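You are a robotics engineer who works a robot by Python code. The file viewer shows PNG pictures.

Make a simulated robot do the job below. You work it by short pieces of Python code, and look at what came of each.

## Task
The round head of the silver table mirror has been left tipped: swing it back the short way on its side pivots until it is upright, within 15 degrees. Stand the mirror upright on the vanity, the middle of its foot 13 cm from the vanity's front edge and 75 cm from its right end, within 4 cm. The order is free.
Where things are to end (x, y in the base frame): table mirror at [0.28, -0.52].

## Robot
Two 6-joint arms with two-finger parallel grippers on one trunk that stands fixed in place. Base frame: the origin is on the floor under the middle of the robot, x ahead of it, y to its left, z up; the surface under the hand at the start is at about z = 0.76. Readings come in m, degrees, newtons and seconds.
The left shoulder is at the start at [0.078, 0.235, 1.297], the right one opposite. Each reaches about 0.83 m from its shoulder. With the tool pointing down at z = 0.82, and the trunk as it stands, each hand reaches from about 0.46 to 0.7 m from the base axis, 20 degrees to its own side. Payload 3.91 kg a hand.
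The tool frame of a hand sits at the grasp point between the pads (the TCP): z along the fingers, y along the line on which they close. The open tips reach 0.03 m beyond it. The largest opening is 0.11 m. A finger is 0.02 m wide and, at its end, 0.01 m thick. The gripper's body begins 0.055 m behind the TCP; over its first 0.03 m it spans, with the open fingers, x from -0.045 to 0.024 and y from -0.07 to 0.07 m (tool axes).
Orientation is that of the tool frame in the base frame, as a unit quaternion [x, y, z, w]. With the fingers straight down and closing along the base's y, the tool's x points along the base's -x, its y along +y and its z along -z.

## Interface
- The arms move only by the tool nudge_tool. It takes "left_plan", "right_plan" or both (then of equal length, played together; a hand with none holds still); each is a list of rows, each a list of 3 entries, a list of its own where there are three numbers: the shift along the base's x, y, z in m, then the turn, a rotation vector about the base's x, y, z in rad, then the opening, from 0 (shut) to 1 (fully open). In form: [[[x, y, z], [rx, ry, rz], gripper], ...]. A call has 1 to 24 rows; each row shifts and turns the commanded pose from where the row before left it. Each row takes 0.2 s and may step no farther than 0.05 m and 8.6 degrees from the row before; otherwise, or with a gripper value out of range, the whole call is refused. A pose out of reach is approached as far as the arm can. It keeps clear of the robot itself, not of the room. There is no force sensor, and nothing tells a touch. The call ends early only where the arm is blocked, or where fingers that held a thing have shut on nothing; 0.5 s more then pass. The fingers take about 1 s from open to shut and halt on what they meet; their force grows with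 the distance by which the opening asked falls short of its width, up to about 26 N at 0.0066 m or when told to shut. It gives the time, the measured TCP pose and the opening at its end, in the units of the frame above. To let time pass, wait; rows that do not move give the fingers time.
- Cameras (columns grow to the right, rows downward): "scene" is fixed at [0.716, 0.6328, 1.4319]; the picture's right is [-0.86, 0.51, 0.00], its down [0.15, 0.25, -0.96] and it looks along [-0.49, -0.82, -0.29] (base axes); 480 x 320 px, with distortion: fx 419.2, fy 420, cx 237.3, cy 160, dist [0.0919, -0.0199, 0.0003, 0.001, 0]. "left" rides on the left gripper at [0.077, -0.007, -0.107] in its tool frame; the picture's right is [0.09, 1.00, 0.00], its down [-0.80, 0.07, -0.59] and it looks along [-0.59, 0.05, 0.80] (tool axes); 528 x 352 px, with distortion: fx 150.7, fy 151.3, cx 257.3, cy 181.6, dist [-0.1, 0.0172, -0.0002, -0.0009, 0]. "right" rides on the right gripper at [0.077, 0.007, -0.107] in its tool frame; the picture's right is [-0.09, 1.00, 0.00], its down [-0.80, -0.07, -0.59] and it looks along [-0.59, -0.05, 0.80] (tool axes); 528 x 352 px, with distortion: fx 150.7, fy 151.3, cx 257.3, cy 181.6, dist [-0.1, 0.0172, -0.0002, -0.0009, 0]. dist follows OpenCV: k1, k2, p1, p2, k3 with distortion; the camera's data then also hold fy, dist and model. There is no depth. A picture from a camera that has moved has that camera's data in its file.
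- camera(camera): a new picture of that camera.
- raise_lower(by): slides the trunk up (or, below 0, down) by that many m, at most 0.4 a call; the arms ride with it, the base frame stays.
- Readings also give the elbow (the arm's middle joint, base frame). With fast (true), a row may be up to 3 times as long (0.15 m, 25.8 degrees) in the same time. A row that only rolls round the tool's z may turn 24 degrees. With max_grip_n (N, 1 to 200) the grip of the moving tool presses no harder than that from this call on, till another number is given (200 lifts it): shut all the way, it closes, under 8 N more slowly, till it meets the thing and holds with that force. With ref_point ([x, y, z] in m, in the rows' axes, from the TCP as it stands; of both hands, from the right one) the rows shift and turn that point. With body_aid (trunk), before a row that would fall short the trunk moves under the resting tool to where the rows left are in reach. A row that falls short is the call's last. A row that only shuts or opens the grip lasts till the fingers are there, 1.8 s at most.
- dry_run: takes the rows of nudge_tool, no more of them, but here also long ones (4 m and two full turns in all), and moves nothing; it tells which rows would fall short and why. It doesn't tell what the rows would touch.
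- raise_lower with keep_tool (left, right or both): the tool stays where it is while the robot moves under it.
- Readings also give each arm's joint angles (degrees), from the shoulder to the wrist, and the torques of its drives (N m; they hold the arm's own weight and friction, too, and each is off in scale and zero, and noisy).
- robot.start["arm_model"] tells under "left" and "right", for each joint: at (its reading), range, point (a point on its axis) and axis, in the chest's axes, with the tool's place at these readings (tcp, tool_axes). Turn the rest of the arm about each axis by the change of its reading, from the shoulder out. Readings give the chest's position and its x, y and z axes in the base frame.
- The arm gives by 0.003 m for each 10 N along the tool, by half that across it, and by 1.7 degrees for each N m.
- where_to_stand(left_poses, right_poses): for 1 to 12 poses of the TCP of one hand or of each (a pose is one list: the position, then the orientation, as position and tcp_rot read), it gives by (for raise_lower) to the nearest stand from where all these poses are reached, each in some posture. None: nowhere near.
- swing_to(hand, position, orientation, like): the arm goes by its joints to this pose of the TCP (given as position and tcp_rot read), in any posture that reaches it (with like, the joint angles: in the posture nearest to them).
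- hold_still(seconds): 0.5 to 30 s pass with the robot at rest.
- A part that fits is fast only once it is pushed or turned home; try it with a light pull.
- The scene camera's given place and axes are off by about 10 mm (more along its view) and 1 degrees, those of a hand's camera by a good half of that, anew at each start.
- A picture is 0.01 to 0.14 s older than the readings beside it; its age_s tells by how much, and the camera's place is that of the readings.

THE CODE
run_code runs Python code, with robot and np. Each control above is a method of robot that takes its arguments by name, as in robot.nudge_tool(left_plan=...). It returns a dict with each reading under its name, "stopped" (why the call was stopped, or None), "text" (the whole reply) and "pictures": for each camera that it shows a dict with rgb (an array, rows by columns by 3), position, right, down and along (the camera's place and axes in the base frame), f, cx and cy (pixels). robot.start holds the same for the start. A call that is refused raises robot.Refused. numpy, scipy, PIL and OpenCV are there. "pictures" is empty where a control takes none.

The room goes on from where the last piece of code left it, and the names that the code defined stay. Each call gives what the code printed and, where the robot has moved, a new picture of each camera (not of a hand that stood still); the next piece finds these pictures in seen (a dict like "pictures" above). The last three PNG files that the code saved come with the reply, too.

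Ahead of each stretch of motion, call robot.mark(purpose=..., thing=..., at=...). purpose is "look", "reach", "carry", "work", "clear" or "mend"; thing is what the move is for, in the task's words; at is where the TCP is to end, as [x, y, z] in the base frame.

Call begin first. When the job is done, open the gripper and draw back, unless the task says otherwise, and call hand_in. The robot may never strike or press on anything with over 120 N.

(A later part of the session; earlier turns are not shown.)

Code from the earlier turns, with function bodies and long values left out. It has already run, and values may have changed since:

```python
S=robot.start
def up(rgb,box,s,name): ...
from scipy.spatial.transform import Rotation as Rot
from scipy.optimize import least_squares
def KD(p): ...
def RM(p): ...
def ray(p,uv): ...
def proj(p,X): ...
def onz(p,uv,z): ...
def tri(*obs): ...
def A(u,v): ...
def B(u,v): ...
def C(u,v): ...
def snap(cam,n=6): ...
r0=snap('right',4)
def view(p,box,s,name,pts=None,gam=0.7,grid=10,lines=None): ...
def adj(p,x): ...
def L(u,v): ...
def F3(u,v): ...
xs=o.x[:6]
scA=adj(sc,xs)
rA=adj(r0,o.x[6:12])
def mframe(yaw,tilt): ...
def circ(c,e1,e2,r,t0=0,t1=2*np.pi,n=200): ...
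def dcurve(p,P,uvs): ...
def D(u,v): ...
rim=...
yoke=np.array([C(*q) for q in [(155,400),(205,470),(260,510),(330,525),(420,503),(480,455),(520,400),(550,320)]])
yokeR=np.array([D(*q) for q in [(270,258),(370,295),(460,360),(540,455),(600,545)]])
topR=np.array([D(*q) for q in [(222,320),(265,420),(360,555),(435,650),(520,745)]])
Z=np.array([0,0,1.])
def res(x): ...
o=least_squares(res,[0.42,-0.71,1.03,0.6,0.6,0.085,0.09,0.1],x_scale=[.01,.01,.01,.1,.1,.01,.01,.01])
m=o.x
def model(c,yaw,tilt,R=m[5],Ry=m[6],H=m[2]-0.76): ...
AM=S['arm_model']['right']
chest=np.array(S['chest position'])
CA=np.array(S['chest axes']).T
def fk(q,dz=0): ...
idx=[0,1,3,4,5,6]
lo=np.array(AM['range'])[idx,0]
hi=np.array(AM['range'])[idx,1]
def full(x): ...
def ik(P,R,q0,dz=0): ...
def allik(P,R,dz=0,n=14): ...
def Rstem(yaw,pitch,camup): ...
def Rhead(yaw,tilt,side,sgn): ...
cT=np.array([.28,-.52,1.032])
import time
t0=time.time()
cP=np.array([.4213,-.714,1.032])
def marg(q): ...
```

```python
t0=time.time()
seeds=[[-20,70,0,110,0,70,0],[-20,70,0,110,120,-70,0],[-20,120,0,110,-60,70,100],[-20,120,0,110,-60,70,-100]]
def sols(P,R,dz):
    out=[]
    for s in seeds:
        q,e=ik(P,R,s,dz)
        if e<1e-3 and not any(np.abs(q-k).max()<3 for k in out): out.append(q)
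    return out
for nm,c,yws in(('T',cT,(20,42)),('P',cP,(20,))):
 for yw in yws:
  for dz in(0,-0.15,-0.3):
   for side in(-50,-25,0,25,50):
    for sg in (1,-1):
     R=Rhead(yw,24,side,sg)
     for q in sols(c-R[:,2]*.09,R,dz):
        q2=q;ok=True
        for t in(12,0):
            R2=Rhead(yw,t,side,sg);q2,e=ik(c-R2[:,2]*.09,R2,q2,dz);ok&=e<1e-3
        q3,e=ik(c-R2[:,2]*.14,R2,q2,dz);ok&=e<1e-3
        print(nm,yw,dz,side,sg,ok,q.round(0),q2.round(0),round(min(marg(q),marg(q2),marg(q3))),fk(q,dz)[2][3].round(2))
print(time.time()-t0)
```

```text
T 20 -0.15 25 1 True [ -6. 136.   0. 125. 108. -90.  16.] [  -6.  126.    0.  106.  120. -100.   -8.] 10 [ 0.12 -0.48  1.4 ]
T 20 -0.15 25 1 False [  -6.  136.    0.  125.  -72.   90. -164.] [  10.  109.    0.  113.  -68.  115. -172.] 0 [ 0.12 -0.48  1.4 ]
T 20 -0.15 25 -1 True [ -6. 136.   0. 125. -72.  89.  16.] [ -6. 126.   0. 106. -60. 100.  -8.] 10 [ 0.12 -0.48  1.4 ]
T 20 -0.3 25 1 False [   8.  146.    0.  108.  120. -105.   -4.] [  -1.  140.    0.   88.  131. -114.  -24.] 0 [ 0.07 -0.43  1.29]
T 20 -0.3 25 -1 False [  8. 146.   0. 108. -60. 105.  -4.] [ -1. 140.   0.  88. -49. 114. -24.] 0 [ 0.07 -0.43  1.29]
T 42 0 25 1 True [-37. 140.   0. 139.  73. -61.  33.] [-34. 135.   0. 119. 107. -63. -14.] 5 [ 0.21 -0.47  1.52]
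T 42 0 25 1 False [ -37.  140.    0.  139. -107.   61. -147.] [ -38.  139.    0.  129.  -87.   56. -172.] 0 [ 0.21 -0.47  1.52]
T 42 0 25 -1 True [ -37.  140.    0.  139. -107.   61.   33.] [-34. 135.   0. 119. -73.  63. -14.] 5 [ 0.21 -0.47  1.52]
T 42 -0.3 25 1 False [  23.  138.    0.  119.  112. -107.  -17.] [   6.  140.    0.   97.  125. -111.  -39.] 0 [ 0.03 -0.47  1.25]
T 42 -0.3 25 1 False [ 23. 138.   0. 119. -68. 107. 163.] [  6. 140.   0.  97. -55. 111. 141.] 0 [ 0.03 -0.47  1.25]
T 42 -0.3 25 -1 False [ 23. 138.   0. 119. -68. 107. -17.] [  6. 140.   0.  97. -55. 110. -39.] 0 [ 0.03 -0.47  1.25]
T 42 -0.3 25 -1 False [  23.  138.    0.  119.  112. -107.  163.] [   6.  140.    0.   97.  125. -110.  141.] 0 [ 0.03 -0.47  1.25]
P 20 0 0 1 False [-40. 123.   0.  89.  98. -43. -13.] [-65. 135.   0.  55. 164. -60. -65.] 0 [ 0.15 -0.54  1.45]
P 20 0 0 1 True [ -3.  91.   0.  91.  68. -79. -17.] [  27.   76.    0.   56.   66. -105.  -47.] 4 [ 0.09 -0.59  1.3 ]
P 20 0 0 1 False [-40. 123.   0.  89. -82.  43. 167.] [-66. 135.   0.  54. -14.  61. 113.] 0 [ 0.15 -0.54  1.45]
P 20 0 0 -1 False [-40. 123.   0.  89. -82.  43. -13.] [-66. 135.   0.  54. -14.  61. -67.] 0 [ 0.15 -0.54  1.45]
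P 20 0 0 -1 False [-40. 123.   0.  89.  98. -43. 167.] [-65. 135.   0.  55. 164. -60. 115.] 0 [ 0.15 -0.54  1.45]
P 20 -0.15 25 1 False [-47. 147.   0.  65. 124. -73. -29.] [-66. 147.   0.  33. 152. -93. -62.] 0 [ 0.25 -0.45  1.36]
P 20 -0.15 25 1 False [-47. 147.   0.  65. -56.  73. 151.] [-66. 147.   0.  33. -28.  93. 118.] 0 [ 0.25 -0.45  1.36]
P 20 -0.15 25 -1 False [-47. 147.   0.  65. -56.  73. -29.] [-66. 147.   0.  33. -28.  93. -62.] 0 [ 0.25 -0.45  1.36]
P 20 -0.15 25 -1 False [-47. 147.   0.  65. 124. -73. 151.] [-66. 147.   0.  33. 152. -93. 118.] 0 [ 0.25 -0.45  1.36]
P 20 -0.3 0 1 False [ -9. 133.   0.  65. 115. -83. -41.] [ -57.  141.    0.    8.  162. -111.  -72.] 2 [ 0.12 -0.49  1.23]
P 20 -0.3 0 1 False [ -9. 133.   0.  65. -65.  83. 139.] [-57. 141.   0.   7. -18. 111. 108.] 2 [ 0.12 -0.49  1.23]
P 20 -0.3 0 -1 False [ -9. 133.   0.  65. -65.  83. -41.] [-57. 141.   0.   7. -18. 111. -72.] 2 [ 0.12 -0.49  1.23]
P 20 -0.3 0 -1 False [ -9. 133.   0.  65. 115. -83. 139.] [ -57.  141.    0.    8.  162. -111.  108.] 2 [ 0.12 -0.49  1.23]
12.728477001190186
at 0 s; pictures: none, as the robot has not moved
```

```python
def onplane(p,uv,P0,n):
    o,d=ray(p,uv); return o+d*np.dot(np.array(P0)-o,n)/np.dot(d,n)
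tcp0=np.array(S['right_position']);R0=Rot.from_quat(S['right_tcp_rot']).as_matrix()
for uv in[(137,255),(152,217),(399,245),(378,208),(98,335),(470,340)]:
    print(uv,R0.T@(onplane(r0,uv,tcp0+R0[:,0]*.024,R0[:,0])-tcp0))
nw=np.array([.7071,-.7071,0]);W0=np.array([.504,-.757,.76])
print('wall mirror edge',onplane(scA,(62,130),W0,nw),'corner',onplane(scA,(187,80),W0,nw))
cP=m[:3].copy()
body=np.array([[x,y,z] for x in(-.024,.024) for y in(-.07,.07) for z in(-.055,-.1)]+[[-.045,y,z] for y in(-.02,.02) for z in(-.055,-.1)])
for dz in(0,.07,.14):
 for side in(5,0,-10,-20,-30):
    q=np.array([-3,85,0,91,60,-75,-17.]);out=[]
    for t,r in((24,.15),(24,.093),(12,.093),(0,.093),(0,.13)):
        R=Rhead(20,t,side,1);P=cP-R[:,2]*r;q,e=ik(P,R,q,dz);out.append((q.round(0),round(e,3)))
        if t==0 and r<.1: cl=((W0-(P+body@R.T))@nw).min()
    print(dz,side,'clear %.3f'%cl,[o[1] for o in out],out[0][0],out[1][0],out[3][0],out[4][0])
```

```text
(137, 255) [ 0.024  -0.0446 -0.0802]
(152, 217) [ 0.024  -0.0492 -0.0605]
(399, 245) [ 0.024   0.0542 -0.0814]
(378, 208) [ 0.024   0.0573 -0.0634]
(98, 335) [ 0.024  -0.0411 -0.1034]
(470, 340) [ 0.024   0.0524 -0.104 ]
wall mirror edge [ 0.5168 -0.7442  1.1248] corner [-0.2537 -1.5147  1.1656]
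0 5 clear 0.008 [np.float64(0.0), np.float64(0.0), np.float64(0.0), np.float64(0.0), np.float64(0.001)] [  9.  90.   0.  94.  66. -97. -16.] [  7.  83.   0.  89.  59. -93. -20.] [  33.   73.    0.   53.   55. -111.  -49.] [  38.   74.    0.   52.   53. -115.  -51.]
0 0 clear 0.015 [np.float64(0.008), np.float64(0.0), np.float64(0.0), np.float64(0.0), np.float64(0.0)] [-11. 107.   0.  94.  83. -72. -12.] [ -4.  92.   0.  91.  69. -78. -17.] [  27.   77.    0.   56.   66. -106.  -47.] [  32.   78.    0.   55.   64. -110.  -48.]
0 -10 clear 0.026 [np.float64(0.052), np.float64(0.021), np.float64(0.0), np.float64(0.0), np.float64(0.0)] [-15. 107.   0.  89.  88. -63. -19.] [-25. 107.   0.  89.  88. -49. -18.] [ 13.  85.   0.  60.  87. -91. -47.] [ 14.  88.   0.  60.  89. -94. -47.]
0 -20 clear 0.037 [np.float64(0.089), np.float64(0.048), np.float64(0.022), np.float64(0.0), np.float64(0.0)] [-22. 107.   0.  81. 102. -50. -34.] [-32. 107.   0.  83. 102. -35. -32.] [ -6.  93.   0.  62. 112. -74. -53.] [-22. 105.   0.  61. 131. -68. -59.]
0 -30 clear 0.048 [np.float64(0.108), np.float64(0.06), np.float64(0.033), np.float64(0.0), np.float64(0.013)] [-38. 107.   0.  67. 148. -38. -79.] [-43. 107.   0.  77. 147. -22. -76.] [-30. 102.   0.  62. 146. -57. -71.] [-38. 107.   0.  55. 159. -62. -78.]
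0.07 5 clear 0.008 [np.float64(0.0), np.float64(0.0), np.float64(0.0), np.float64(0.0), np.float64(0.0)] [  5.  81.   0.  94.  57. -94. -16.] [  5.  74.   0.  87.  50. -90. -21.] [  28.   69.    0.   52.   55. -103.  -49.] [  31.   71.    0.   53.   55. -107.  -49.]
0.07 0 clear 0.015 [np.float64(0.0), np.float64(0.0), np.float64(0.0), np.float64(0.0), np.float64(0.0)] [ -8.  93.   0.  96.  68. -76. -11.] [ -2.  80.   0.  89.  57. -80. -19.] [ 22.  72.   0.  55.  64. -98. -48.] [  25.   75.    0.   56.   65. -102.  -47.]
0.07 -10 clear 0.026 [np.float64(0.031), np.float64(0.0), np.float64(0.0), np.float64(0.0), np.float64(0.0)] [-29. 107.   0.  94.  83. -47. -11.] [-22.  94.   0.  91.  72. -51. -15.] [ 10.  78.   0.  59.  83. -86. -48.] [  9.  83.   0.  60.  87. -87. -47.]
0.07 -20 clear 0.037 [np.float64(0.061), np.float64(0.01), np.float64(0.0), np.float64(0.0), np.float64(0.0)] [-38. 107.   0.  88.  96. -29. -25.] [-44. 107.   0.  89.  93. -19. -21.] [ -3.  84.   0.  60. 102. -72. -54.] [ -9.  91.   0.  62. 111. -70. -55.]
0.07 -30 clear 0.048 [np.float64(0.071), np.float64(0.016), np.float64(0.0), np.float64(0.0), np.float64(0.0)] [-50. 106.   0.  80. 164. -15. -94.] [-52. 106.   0.  85. 164.  -8. -94.] [-14.  86.   0.  60. 122. -61. -65.] [-26.  95.   0.  61. 139. -58. -71.]
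0.14 5 clear 0.008 [np.float64(0.0), np.float64(0.0), np.float64(0.0), np.float64(0.0), np.float64(0.0)] [  4.  71.   0.  91.  47. -91. -18.] [  5.  65.   0.  83.  41. -86. -24.] [ 26.  63.   0.  46.  51. -96. -52.] [  27.   66.    0.   49.   52. -100.  -50.]
0.14 0 clear 0.015 [np.float64(0.0), np.float64(0.0), np.float64(0.0), np.float64(0.0), np.float64(0.0)] [ -5.  78.   0.  94.  55. -80. -14.] [ -1.  69.   0.  85.  47. -78. -22.] [ 21.  66.   0.  50.  60. -92. -51.] [ 21.  69.   0.  53.  62. -95. -49.]
0.14 -10 clear 0.026 [np.float64(0.0), np.float64(0.0), np.float64(0.0), np.float64(0.0), np.float64(0.0)] [-29.  97.   0.  96.  69. -45.  -7.] [-13.  77.   0.  87.  58. -58. -20.] [ 11.  71.   0.  54.  77. -81. -52.] [  9.  76.   0.  57.  81. -83. -50.]
0.14 -20 clear 0.037 [np.float64(0.016), np.float64(0.0), np.float64(0.0), np.float64(0.0), np.float64(0.0)] [-50. 107.   0.  93.  77. -14.  -5.] [-24.  82.   0.  87.  69. -38. -24.] [  1.  74.   0.  55.  93. -71. -58.] [ -4.  80.   0.  58. 101. -70. -57.]
0.14 -30 clear 0.048 [np.float64(0.021), np.float64(0.0), np.float64(0.0), np.float64(0.0), np.float64(0.0)] [-53. 101.   0.  88. 164.  -5. -98.] [-31.  83.   0.  83.  91. -22. -44.] [ -6.  75.   0.  54. 110. -62. -68.] [-14.  82.   0.  57. 120. -61. -69.]
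at 0 s; pictures: none, as the robot has not moved
```

```python
Rg=Rhead(20,23.6,2,1); Ppre=cP-Rg[:,2]*0.155
q1,e=ik(Ppre,Rg,[0,88,0,91,65,-80,-17]);print(q1,e,Ppre)
q0=np.array(S['right_joint angles'])
for s in np.linspace(0,1,6): print(fk(q0+(q1-q0)*s)[0])
robot.mark(purpose='reach',thing='round head of the silver table mirror',at=(cP-Rg[:,2]*0.093).tolist())
st=robot.swing_to(hand='right',position=Ppre.tolist(),orientation=Rot.from_matrix(Rg).as_quat().tolist(),like=q1.tolist())
print(st['text'])
```

```text
[ -6.3232 103.9528   0.      94.6311  79.8913 -78.56   -12.7306] 2.1000983772044395e-10 [ 0.4052 -0.6538  1.1741]
[ 0.3582 -0.4942  1.3278]
[ 0.3791 -0.5231  1.2973]
[ 0.3944 -0.5544  1.266 ]
[ 0.4038 -0.5871  1.2346]
[ 0.4074 -0.6206  1.2038]
[ 0.4052 -0.6538  1.1741]
clock: 1.6
left_position: [0.3105, 0.3173, 1.2]
left_tcp_rot: [0.0, 1.0, 0.0, -0.001]
left_opening: 0.11
left_joint angles: [-5.9, 145.4, 0.0, 140.2, 128.4, -46.0, 35.8]
left_joint torques: [5.51, 7.62, -0.4, -1.98, -0.07, 0.07, 0.09]
left_elbow: [0.1258, 0.4356, 1.5843]
right_position: [0.4086, -0.6557, 1.1732]
right_tcp_rot: [-0.165, 0.965, -0.202, 0.019]
right_opening: 0.1101
right_joint angles: [-8.4, 105.8, 0.0, 94.5, 81.7, -76.3, -12.3]
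right_joint torques: [9.31, 12.31, 0.39, -1.33, -0.59, 0.1, 0.11]
right_elbow: [0.0965, -0.5734, 1.392]
trunk travel left (down, up): [-0.792, 0.148]
chest position: [0.0031, -0.001, 1.2982]
chest axes: [[1.0, 0.0, -0.0024], [0.0, 1.0, 0.001], [0.0024, -0.001, 1.0]]
at 2 s; pictures: scene, right
```

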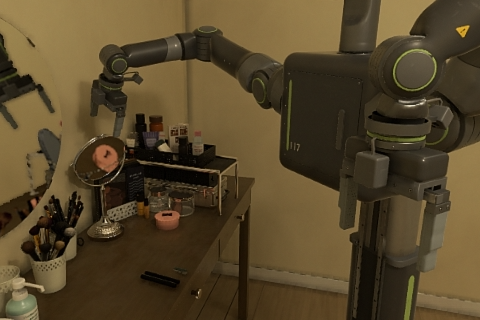

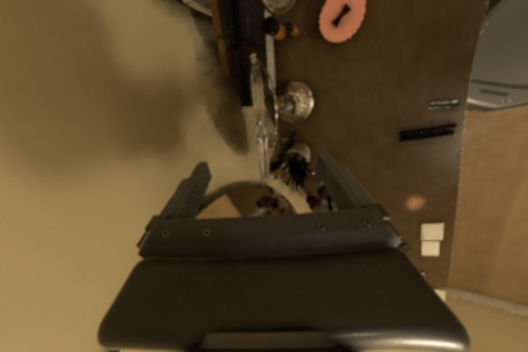

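```python
r1=snap('right',4); s1=adj(snap('scene',4),xs)
view(r1,(220,40,330,190),7,'a.png',gam=.8)
view(r1,(220,40,330,190),7,'b.png',model(m[:3],m[3],m[4]),gam=.8)
def pose(st): return np.array(st['right_position']),Rot.from_quat(st['right_tcp_rot']).as_matrix()
P,R=pose(st)
tips=np.array([[x,y,.03] for x in(-.01,.01) for y in(-.055,.055)])
view(s1,(55,60,165,200),7,'c.png',[(P+tips@R.T,'red')])
print(proj(r1,P+tips@R.T))
```

```text
[[207.8049 173.9605]
 [308.8391 166.2882]
 [202.4817 157.7548]
 [310.9573 148.9312]]
at 2 s; pictures: a.png, b.png, c.png
```

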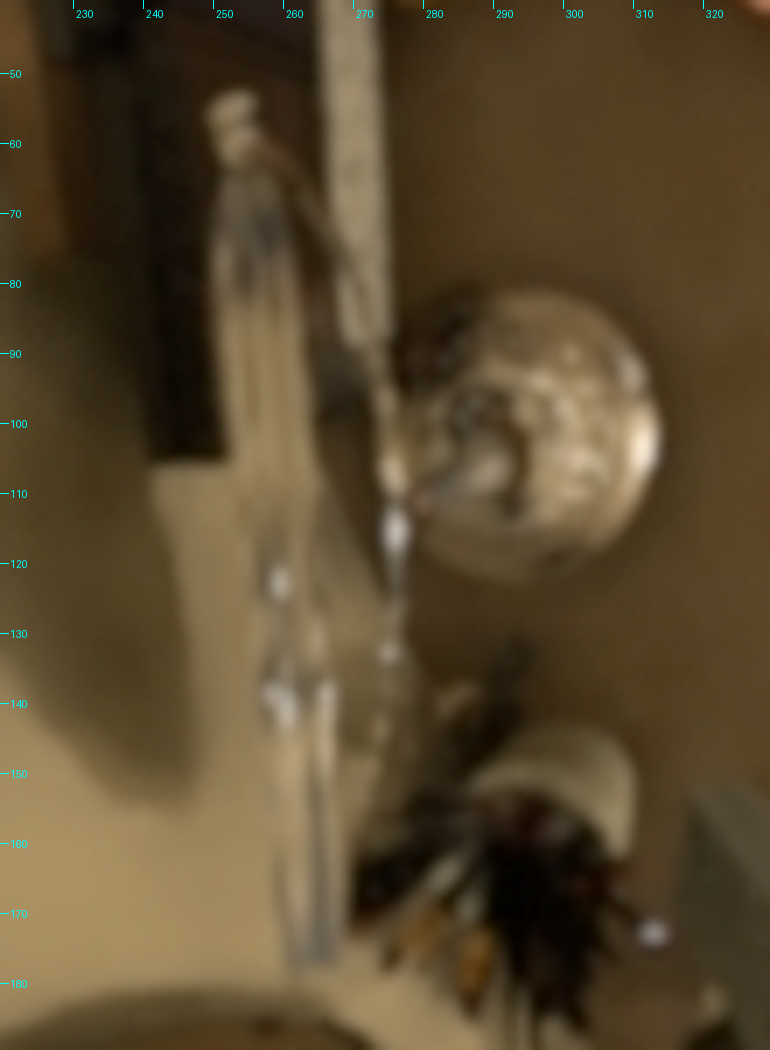

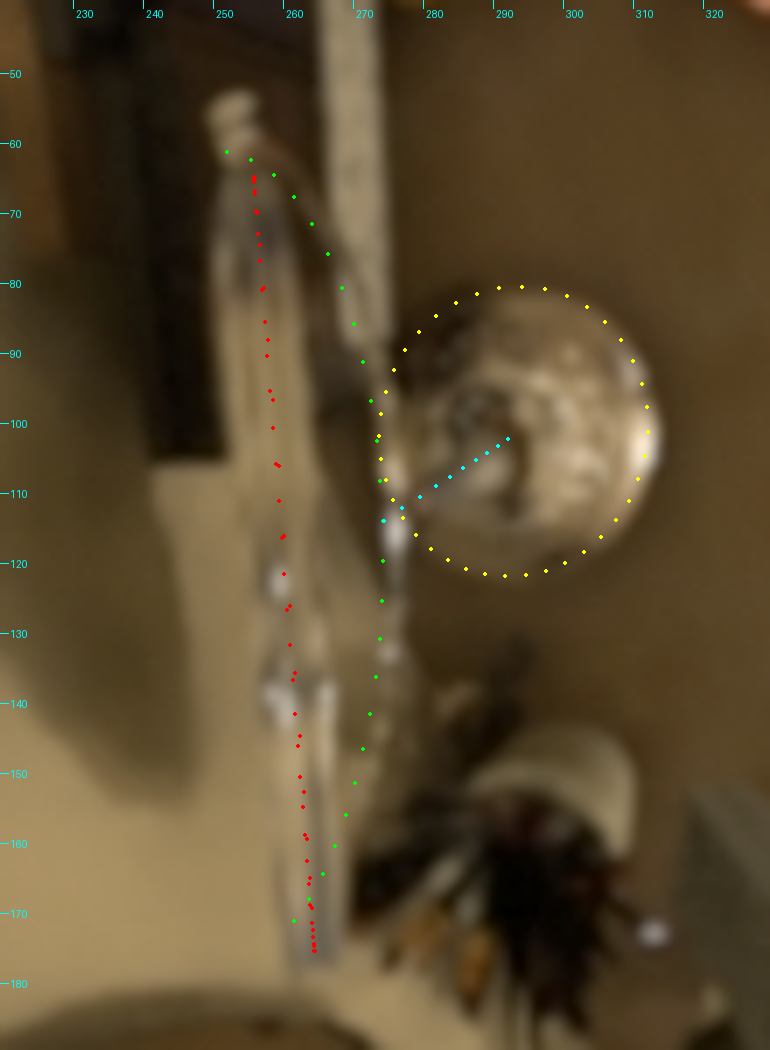

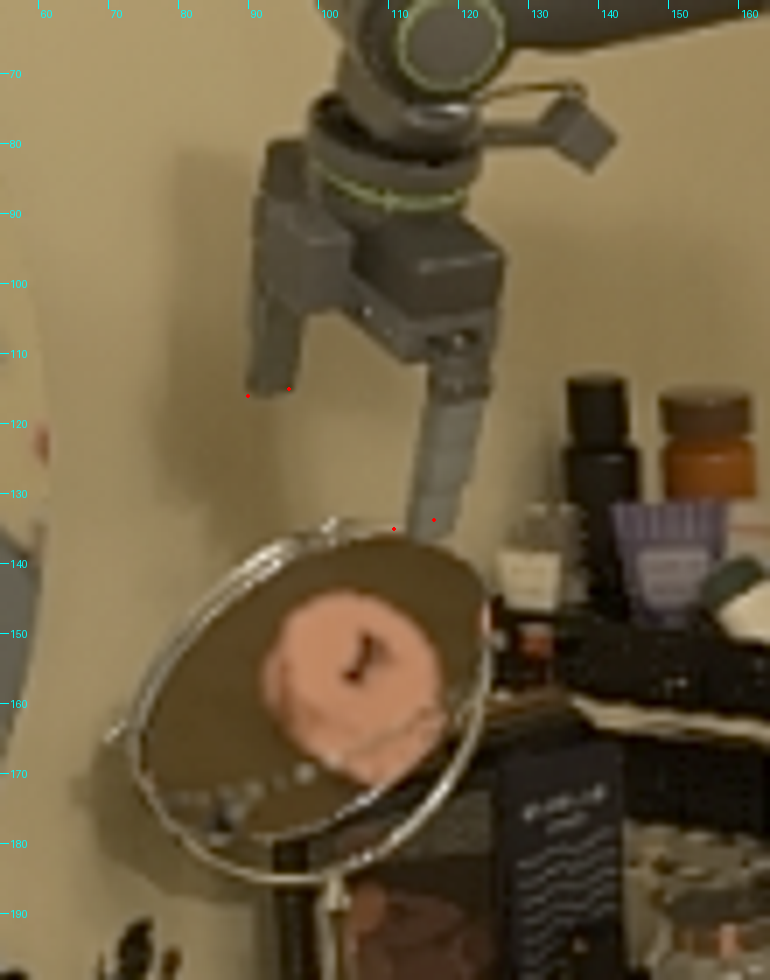

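```python
def rows_from(P,R,wps):
    rows=[]
    for Pn,Rn,g in wps:
        rows.append([(np.array(Pn)-P).tolist(),Rot.from_matrix(Rn@R.T).as_rotvec().tolist(),float(g)]);P,R=np.array(Pn),Rn
    return rows
def slerp(Ra,Rb,s): return Rot.from_rotvec(Rot.from_matrix(Rb@Ra.T).as_rotvec()*s).as_matrix()@Ra
def ease(n): s=np.arange(1,n+1)/n; return .5*s+.5*(3*s**2-2*s**3)
def line(P,R,g,P2,R2,g2,n): return [(P+(P2-P)*s,slerp(R,R2,s),g+(g2-g)*s) for s in ease(n)]
cP=np.array([0.4215,-0.7140,1.032])
def hp(t,r=0.093,side=2): Rr=Rhead(20,t,side,1); return cP-Rr[:,2]*r,Rr
P,R=pose(st)
w1=line(P,R,1,*hp(23.6),0.4,6)
w2=[(*hp(23.6*(1-s)),0) for s in ease(10)]
w3=[(*hp(0,.135,0),.4)]
print(robot.dry_run(right_plan=rows_from(P,R,w1+w2+w3))['text'])
```

```text
every row is in reach
at 2 s; pictures: scene
```

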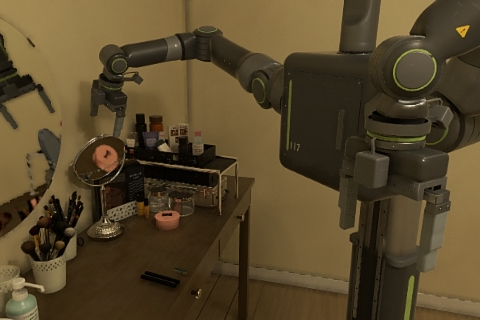

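```python
robot.mark(purpose='reach',thing='round head of the silver table mirror',at=hp(23.6)[0].tolist())
st=robot.nudge_tool(right_plan=rows_from(P,R,w1))
def rep(st,Pd=None,Rd=None):
    P,R=pose(st)
    print('stopped',st['stopped'],'t',st['clock'],'P',P,'open',st['right_opening'],'q',st['right_joint angles'],'tau',st['right_joint torques'],'chest',st['chest position'])
    if Pd is not None: print('err',P-Pd,np.degrees(Rot.from_matrix(R@Rd.T).as_rotvec()))
rep(st,*hp(23.6))
r2=snap('right',3); s2=adj(snap('scene',3),xs)
view(r2,(190,10,340,230),4,'a.png',model(cP,np.radians(20),np.radians(23.6)),gam=.8)
view(s2,(55,60,165,250),5,'b.png')
```

```text
stopped None t 3.9 P [ 0.4096 -0.6747  1.1184] open 0.0438 q [-1.5, 90.5, 0.0, 91.5, 67.2, -83.3, -16.8] tau [9.74, 13.28, 0.42, -0.56, -0.61, -0.04, 0.03] chest [0.0029, -0.0011, 1.298]
err [-0.0022  0.0032  0.0012] [-0.1379  0.2957  0.0069]
at 4 s; pictures: scene, right, a.png, b.png
```

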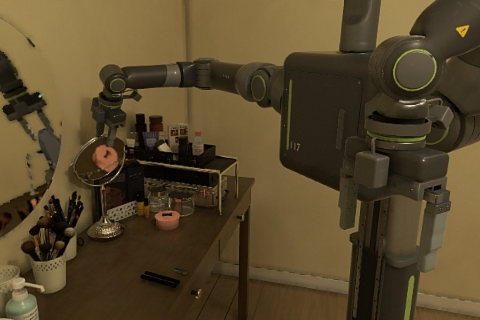

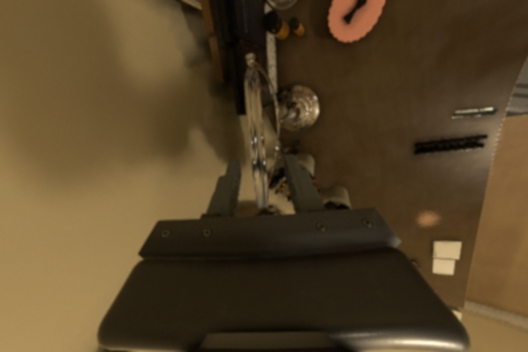

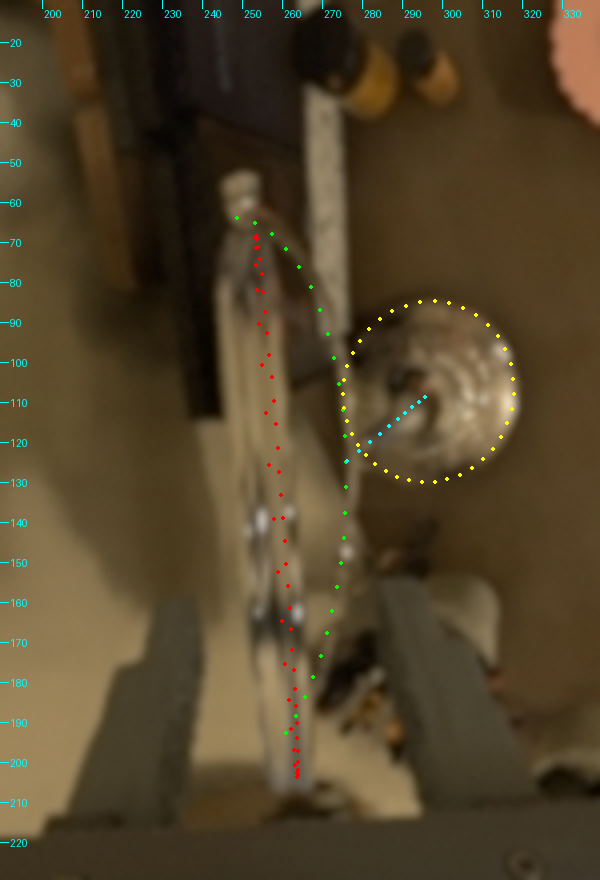

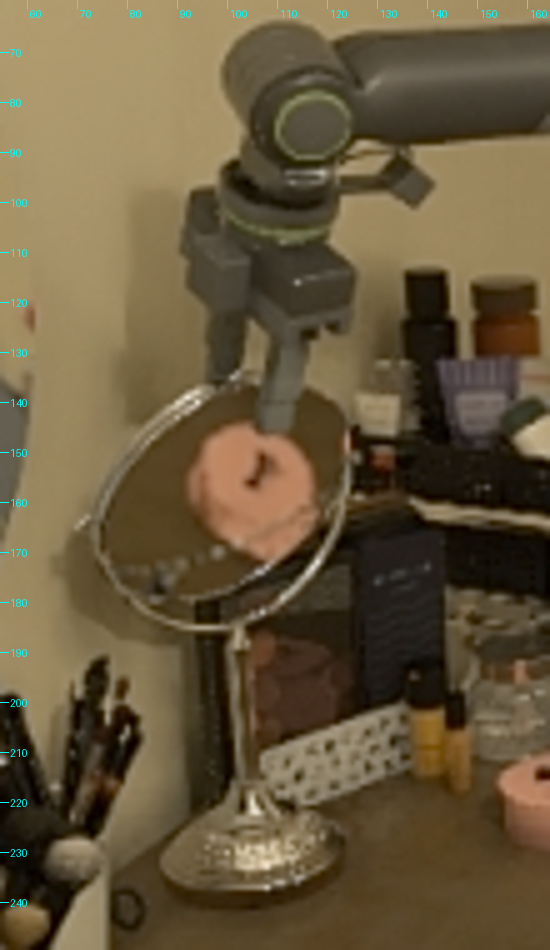

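```python
P,R=pose(st); Pg,Rg=hp(23.6)
st=robot.nudge_tool(right_plan=rows_from(P,R,[(Pg,Rg,0.28),(Pg,Rg,0)]),max_grip_n=14)
rep(st,Pg,Rg)
r2=snap('right',3); s2=adj(snap('scene',3),xs)
view(r2,(190,10,340,230),4,'a.png',model(cP,np.radians(20),np.radians(23.6)),gam=.8)
view(s2,(55,60,165,250),5,'b.png',model(cP,np.radians(20),np.radians(23.6)))
```

```text
stopped None t 6.0 P [ 0.4126 -0.6776  1.1182] open 0.0122 q [-1.1, 90.0, 0.0, 90.9, 66.5, -82.9, -17.4] tau [9.77, 12.18, 0.42, 0.53, -0.39, -0.18, -0.09] chest [0.0029, -0.0012, 1.2981]
err [0.0008 0.0003 0.001 ] [-0.4189 -0.1825  0.2238]
at 6 s; pictures: scene, right, a.png, b.png
```

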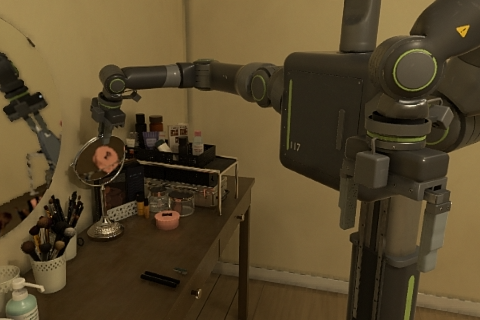

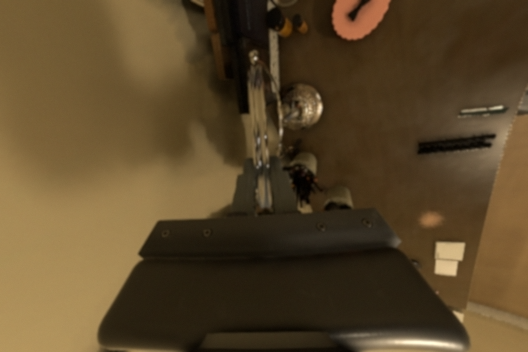

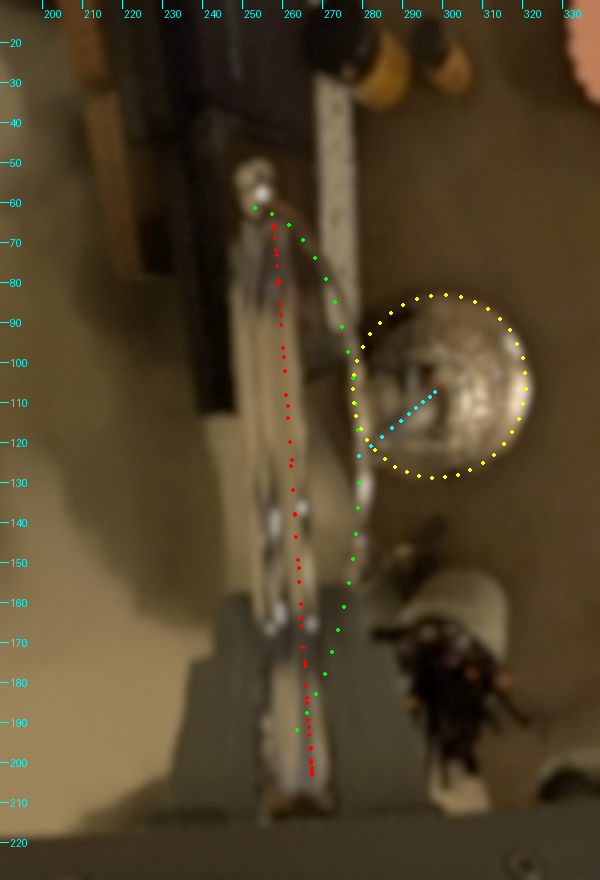

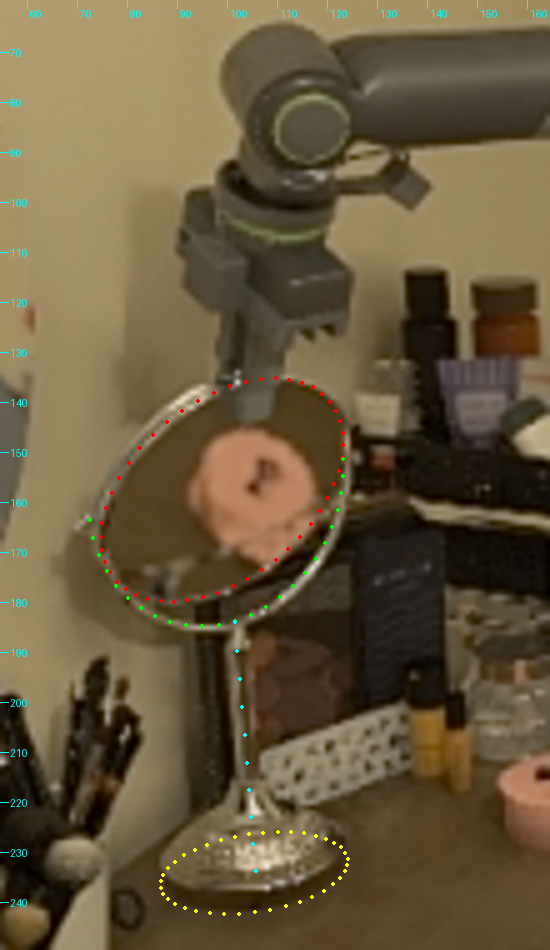

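```python
robot.mark(purpose='work',thing='round head of the silver table mirror',at=hp(0.4)[0].tolist())
w2=[(*hp(23.6-23.2*s),0) for s in ease(10)]
st=robot.nudge_tool(right_plan=rows_from(Pg,Rg,w2))
rep(st,*hp(0.4))
r3=snap('right',3); s3=adj(snap('scene',3),xs)
view(r3,(190,10,340,230),4,'a.png',model(cP,np.radians(20),0),gam=.8)
view(s3,(55,50,165,250),5,'b.png',model(cP,np.radians(20),0))
```

```text
stopped None t 8.4 P [ 0.4238 -0.7125  1.125 ] open 0.0122 q [27.4, 76.5, 0.0, 57.4, 64.0, -106.7, -46.7] tau [12.68, 12.2, 0.65, 1.7, -0.19, -0.34, 0.27] chest [0.0033, -0.0011, 1.2981]
err [-0.0005 -0.0002  0.0001] [-0.0245 -0.186   0.2907]
at 8 s; pictures: scene, right, a.png, b.png
```

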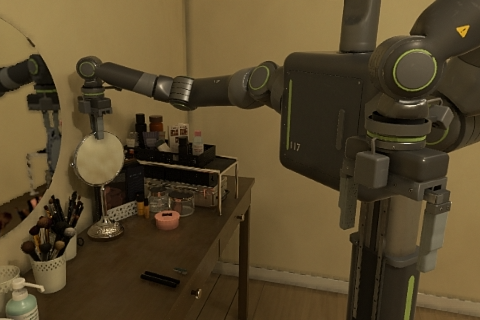

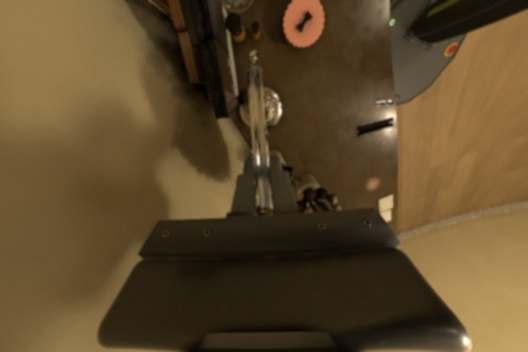

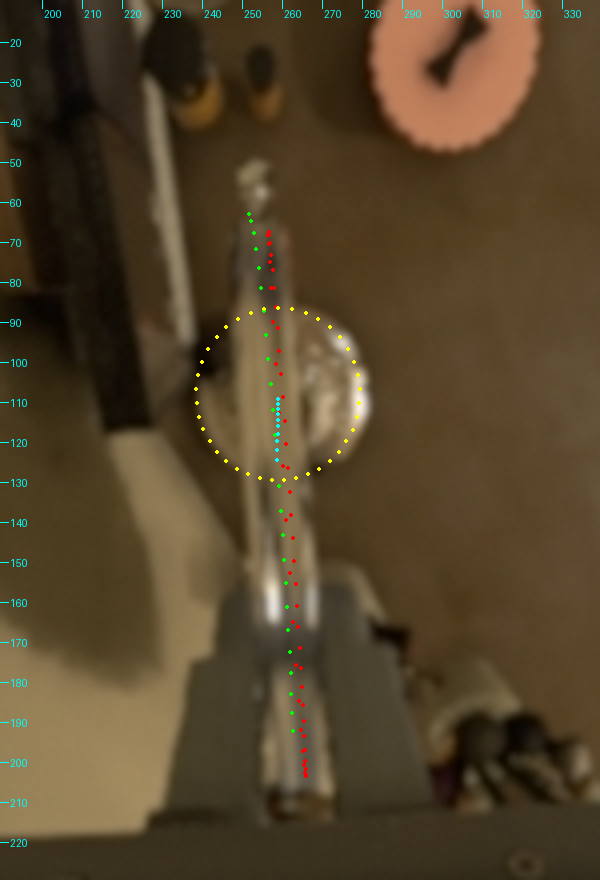

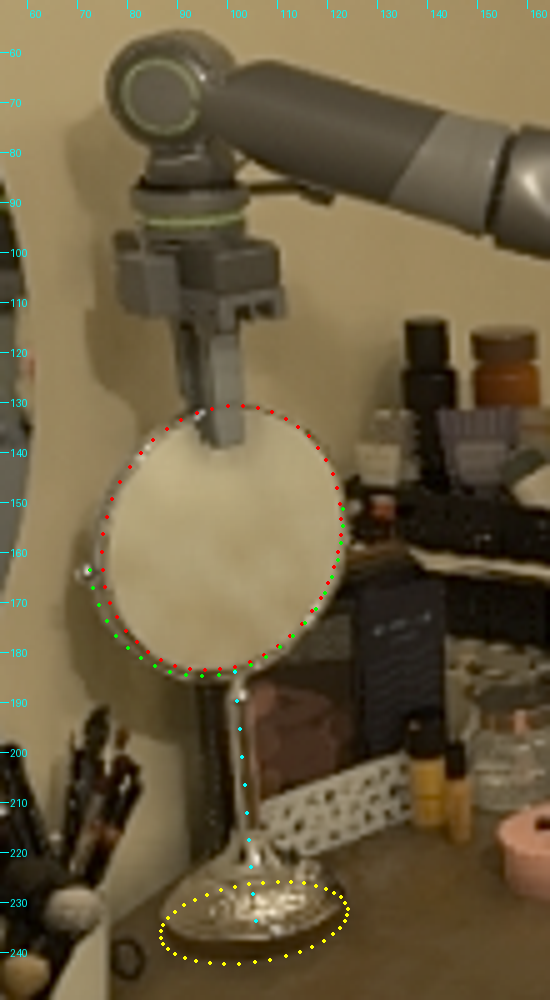

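```python
from scipy.interpolate import CubicSpline
Gs=np.array([0.4215,-0.7135,0.900]); Gt=np.array([0.28,-0.52,0.900])
for yw in(10,20,30,40):
  for pt in(15,25):
    Rs=Rstem(yw,pt,1);q=np.array([-4,45,0,75,-29,-51,-88.]);o=[]
    for Pq in(Gs-Rs[:,2]*.08,Gs,Gt,Gt-Rs[:,2]*.09):
        q,e=ik(Pq,Rs,q);o.append(q.round(0))
    print(yw,pt,*o,round(e,3),fk(q)[2][3].round(2))
Rs=Rstem(25,20,1); Pp=Gs-Rs[:,2]*.085
P0,Rc=hp(0.4); P1=P0+Z*0.040
a_,f_,_,_=mframe(np.radians(20),0)
def bez(ps,s):
    ps=[np.array(p) for p in ps]
    while len(ps)>1: ps=[p*(1-s)+q*s for p,q in zip(ps[:-1],ps[1:])]
    return ps[0]
wA=[(P0,Rc,.4),(P0+Z*.015,Rc,.4),(P1,Rc,.4)]
N=18; wB=[]
for i in range(1,N+1):
    s=i/N; sr=np.clip((i-1.5)/(N-2),0,1)
    wB.append((bez([P1,P1+f_*.11+Z*.02,Pp+f_*.04+Z*.07,Pp],s),slerp(Rc,Rs,sr),.4+.2*s))
q=np.array(st['right_joint angles'])
hand=np.array([[x,y,z] for x in(-.01,.01) for y in(-.04,0,.04) for z in(.03,0,-.03)]+[[x,y,z] for x in(-.045,.024) for y in(-.055,.055) for z in(-.055,-.1)]+[[.09,0,-.095]])
def ddisc(X,c):
    d=X-c;h=d@f_;r=np.hypot(d@a_,d[:,2]); return np.hypot(np.maximum(r-.09,0),np.maximum(abs(h)-.007,0)).min()
for Pq,Rq,g in wA+wB+[(Gs,Rs,0)]:
    q,e=ik(Pq,Rq,q); print(Pq.round(3),q.round(0),round(e,4),round(ddisc(Pq+hand@Rq.T,cP),3))
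rw=rows_from(P0,Rc,wA+wB);print(max(np.degrees(np.linalg.norm(r[1])) for r in rw),max(np.linalg.norm(r[0]) for r in rw))
print(robot.dry_run(right_plan=rows_from(P0,Rc,wA+wB+[(Gs,Rs,0),(Gt,Rs,0),(Gt-Rs[:,2]*.09,Rs,.6)]))['text'])
```

```text
10 15 [ -2.  34.   0.  87. -41. -77. -89.] [  4.  39.   0.  68. -39. -65. -82.] [-22.  17.   0. 110. -58. -80. -90.] [-26.  -2.   0. 119. -73. -75. -98.] 0.0 [-0.06 -0.22  0.97]
10 25 [ -2.  41.   0.  92. -24. -81. -94.] [  3.  43.   0.  72. -23. -67. -90.] [-22.  22.   0. 115. -43. -85. -94.] [ -24.    4.    0.  127.  -58.  -84. -108.] 0.0 [-0.05 -0.25  0.97]
20 15 [ -9.  38.   0.  92. -39. -68. -88.] [ -1.  42.   0.  72. -38. -56. -83.] [-27.  19.   0. 112. -57. -70. -89.] [-33.   1.   0. 122. -71. -63. -97.] 0.0 [-0.1  -0.23  0.99]
20 25 [ -9.  45.   0.  96. -21. -72. -94.] [ -2.  46.   0.  76. -21. -57. -92.] [-27.  24.   0. 117. -42. -75. -95.] [ -32.    6.    0.  130.  -53.  -74. -109.] 0.0 [-0.1  -0.26  0.99]
30 15 [-15.  42.   0.  94. -38. -57. -85.] [ -6.  44.   0.  74. -39. -45. -81.] [-32.  22.   0. 113. -57. -59. -88.] [-40.   6.   0. 124. -68. -53. -94.] 0.0 [-0.14 -0.25  1.02]
30 25 [-16.  49.   0.  99. -18. -61. -93.] [ -6.  48.   0.  78. -19. -47. -94.] [-32.  27.   0. 118. -40. -65. -95.] [ -39.   12.    0.  132.  -48.  -64. -107.] 0.0 [-0.14 -0.29  1.02]
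40 15 [-21.  47.   0.  94. -39. -46. -79.] [ -9.  47.   0.  74. -42. -34. -77.] [-36.  26.   0. 113. -58. -49. -84.] [-46.  13.   0. 124. -67. -45. -88.] 0.0 [-0.17 -0.29  1.05]
40 25 [-22.  55.   0.  99. -18. -49. -89.] [-10.  51.   0.  78. -17. -36. -95.] [-36.  32.   0. 118. -38. -54. -94.] [ -46.   20.    0.  132.  -44.  -54. -102.] 0.0 [-0.17 -0.33  1.06]
[ 0.424 -0.712  1.125] [  29.   75.    0.   56.   62. -108.  -47.] 0.0 0.0
[ 0.424 -0.712  1.14 ] [  31.   76.    0.   56.   61. -109.  -48.] 0.0 0.0
[ 0.424 -0.712  1.165] [  34.   77.    0.   55.   60. -112.  -48.] 0.0 0.013
[ 0.418 -0.696  1.166] [  29.   79.    0.   62.   67. -112.  -43.] 0.0 0.018
[ 0.413 -0.681  1.164] [  24.   81.    0.   69.   70. -111.  -40.] 0.0 0.014
[ 0.408 -0.669  1.159] [  20.   82.    0.   76.   69. -110.  -40.] 0.0 0.011
[ 0.403 -0.657  1.151] [  16.   83.    0.   83.   68. -109.  -40.] 0.0 0.01
[ 0.399 -0.648  1.141] [  13.   83.    0.   89.   64. -108.  -41.] 0.0 0.016
[ 0.395 -0.64   1.128] [  10.   82.    0.   94.   60. -107.  -42.] 0.0 0.024
[ 0.392 -0.633  1.114] [   8.   80.    0.   98.   54. -108.  -45.] 0.0 0.03
[ 0.389 -0.628  1.098] [   6.   77.    0.  102.   47. -108.  -48.] 0.0 0.036
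[ 0.387 -0.624  1.081] [   4.   73.    0.  105.   39. -108.  -52.] 0.0 0.041
[ 0.385 -0.621  1.063] [   2.   69.    0.  108.   30. -107.  -58.] 0.0 0.045
[ 0.384 -0.62   1.044] [  -0.   65.    0.  109.   20. -106.  -64.] 0.0 0.048
[ 0.383 -0.62   1.026] [  -3.   60.    0.  109.   11. -103.  -70.] 0.0 0.05
[ 0.382 -0.621  1.007] [ -5.  56.   0. 109.   2. -98. -76.] 0.0 0.051
[ 0.383 -0.623  0.989] [ -7.  52.   0. 108.  -6. -92. -81.] 0.0 0.052
[ 0.383 -0.626  0.972] [ -9.  49.   0. 106. -13. -85. -85.] 0.0 0.052
[ 0.384 -0.63   0.956] [-11.  46.   0. 103. -19. -78. -89.] 0.0 0.051
[ 0.386 -0.635  0.942] [-13.  44.   0. 100. -25. -71. -91.] 0.0 0.048
[ 0.388 -0.641  0.929] [-13.  43.   0.  97. -29. -66. -91.] 0.0 0.044
[ 0.422 -0.714  0.9  ] [ -4.  45.   0.  76. -29. -51. -88.] 0.0 0.029
6.979830785265944 0.025000000000000133
every row is in reach
at 8 s; pictures: scene
```

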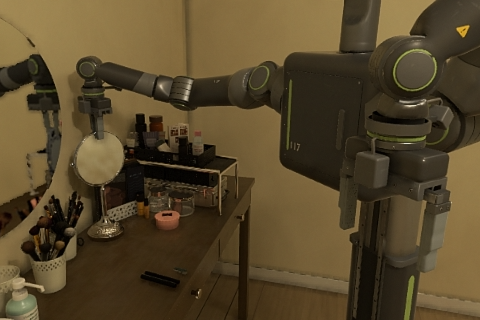

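```python
Rs=Rstem(28,17,1); Pp=Gs-Rs[:,2]*.085
P1=P0+Z*0.043+f_*.002
wA=[(P0,Rc,.4),(P0+Z*.018,Rc,.4),(P1,Rc,.4)]
N=18; wB=[]
for i in range(1,N+1):
    s=i/N; sr=np.clip((i-1.0)/(N-1.3),0,1)
    wB.append((bez([P1,P1+f_*.12+Z*.04,Pp+f_*.04+Z*.06,Pp],s),slerp(Rc,Rs,sr),.4+.15*s))
q=np.array(st['right_joint angles']);ee=[];dd=[];mm=[]
for Pq,Rq,g in wB:
    q,e=ik(Pq,Rq,q);ee.append(e);dd.append(ddisc(Pq+hand@Rq.T,cP));mm.append(marg(q))
print(max(ee),np.round(dd,3),min(mm))
dr=robot.dry_run(right_plan=rows_from(P0,Rc,wA+wB))['text'];print(dr)
if 'every row' in dr and min(dd)>.015:
    robot.mark(purpose='clear',thing='round head of the silver table mirror',at=P1.tolist())
    st=robot.nudge_tool(right_plan=rows_from(P0,Rc,wA)); rep(st,P1,Rc)
    if st['stopped'] is None and np.linalg.norm(pose(st)[0]-P1)<.004:
        robot.mark(purpose='reach',thing='silver table mirror',at=Gs.tolist())
        st=robot.nudge_tool(right_plan=rows_from(P1,Rc,wB)); rep(st,Pp,Rs)
        r4=snap('right',3); s4=adj(snap('scene',3),xs)
        view(r4,(170,30,350,230),5,'a.png',model(cP,np.radians(20),0),gam=.8)
        view(s4,(55,110,205,260),6,'b.png',model(cP,np.radians(20),0))
```

```text
9.006120656289497e-09 [0.024 0.023 0.021 0.022 0.024 0.029 0.036 0.042 0.046 0.05  0.052 0.054 0.055 0.055 0.055 0.054 0.049 0.045] 2.739879610722056
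every row is in reach
stopped None t 10.5 P [ 0.4226 -0.7103  1.168 ] open 0.0444 q [31.8, 78.5, 0.0, 57.4, 63.5, -111.7, -46.8] tau [14.36, 12.48, 0.16, 2.68, -0.2, -0.13, 0.05] chest [0.0035, -0.0013, 1.298]
err [-0.001   0.0001  0.0001] [-0.0463 -0.0739  0.1771]
stopped None t 14.6 P [ 0.3818 -0.6406  0.9235] open 0.0594 q [-15.7, 42.7, 0.0, 96.7, -33.7, -60.8, -87.6] tau [4.35, 9.82, 0.33, 4.24, -0.92, 0.07, 0.08] chest [0.0015, 0.0, 1.2993]
err [-0.0015  0.0011 -0.0014] [0.2157 0.1188 0.1432]
at 15 s; pictures: scene, right, a.png, b.png
```

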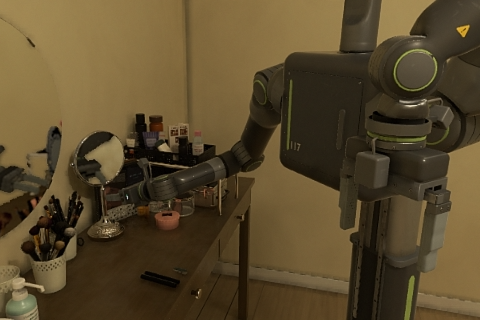

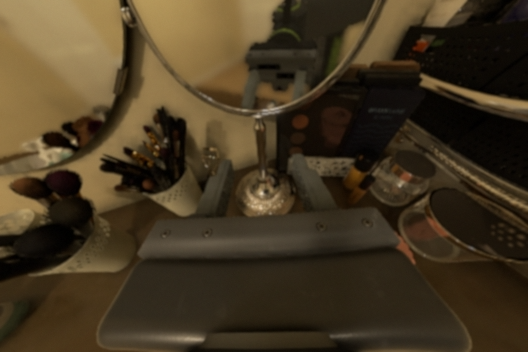

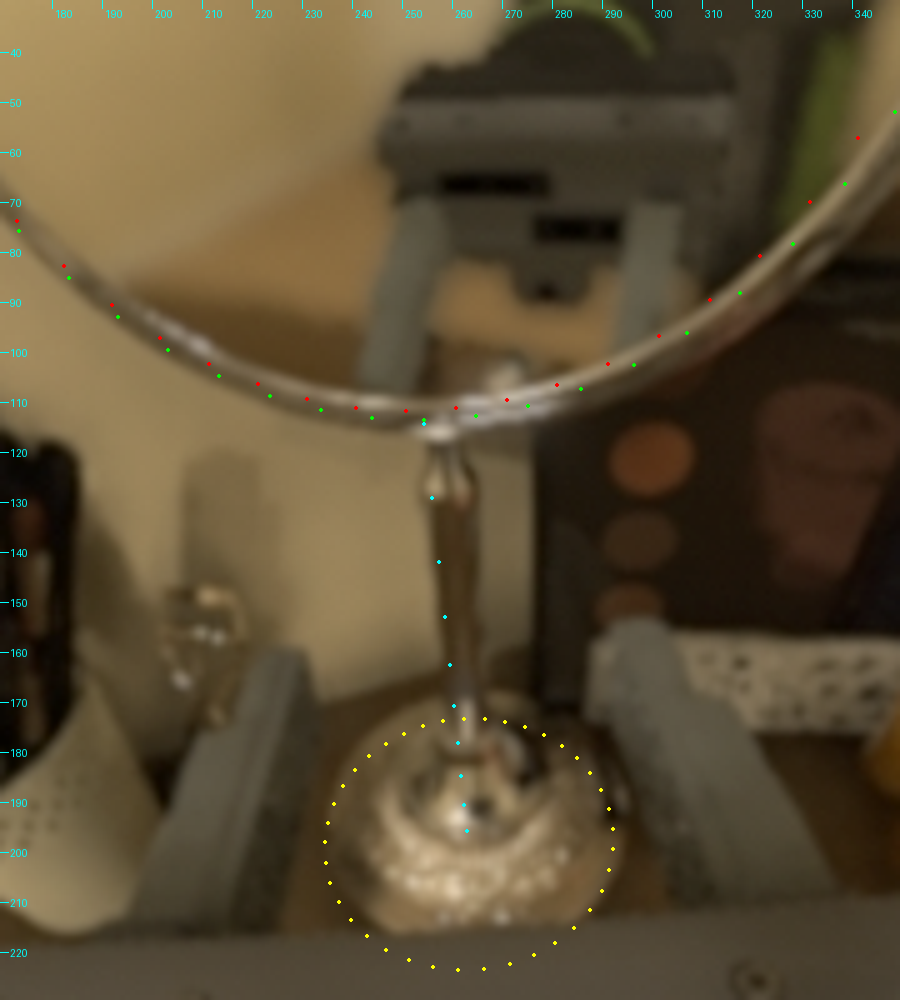

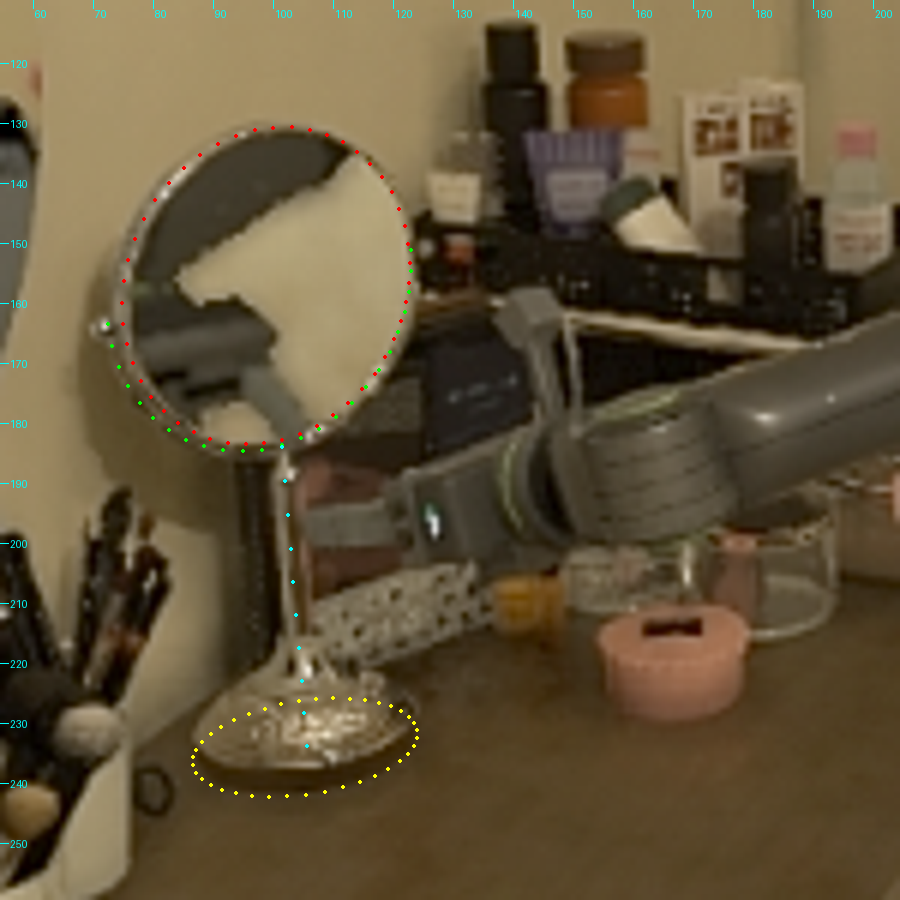

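```python
Gs=np.array([0.4220,-0.7145,0.899])
robot.mark(purpose='reach',thing='silver table mirror',at=Gs.tolist())
st=robot.nudge_tool(right_plan=rows_from(Pp,Rs,line(Pp,Rs,.55,Gs,Rs,.36,6))); rep(st,Gs,Rs)
r5=snap('right',3); s5=adj(snap('scene',3),xs)
view(r5,(190,110,340,230),6,'a.png',model(cP,np.radians(20),0),gam=.8)
view(s5,(55,110,205,260),6,'b.png')
```

```text
stopped None t 16.2 P [ 0.4209 -0.7159  0.8984] open 0.0391 q [-5.8, 44.8, 0.0, 75.3, -33.9, -47.5, -84.2] tau [6.99, 10.57, 0.29, 4.51, -0.82, -0.14, 0.06] chest [0.0028, -0.0012, 1.2987]
err [-0.0011 -0.0014 -0.0006] [0.3458 0.3352 0.1205]
at 16 s; pictures: scene, right, a.png, b.png
```

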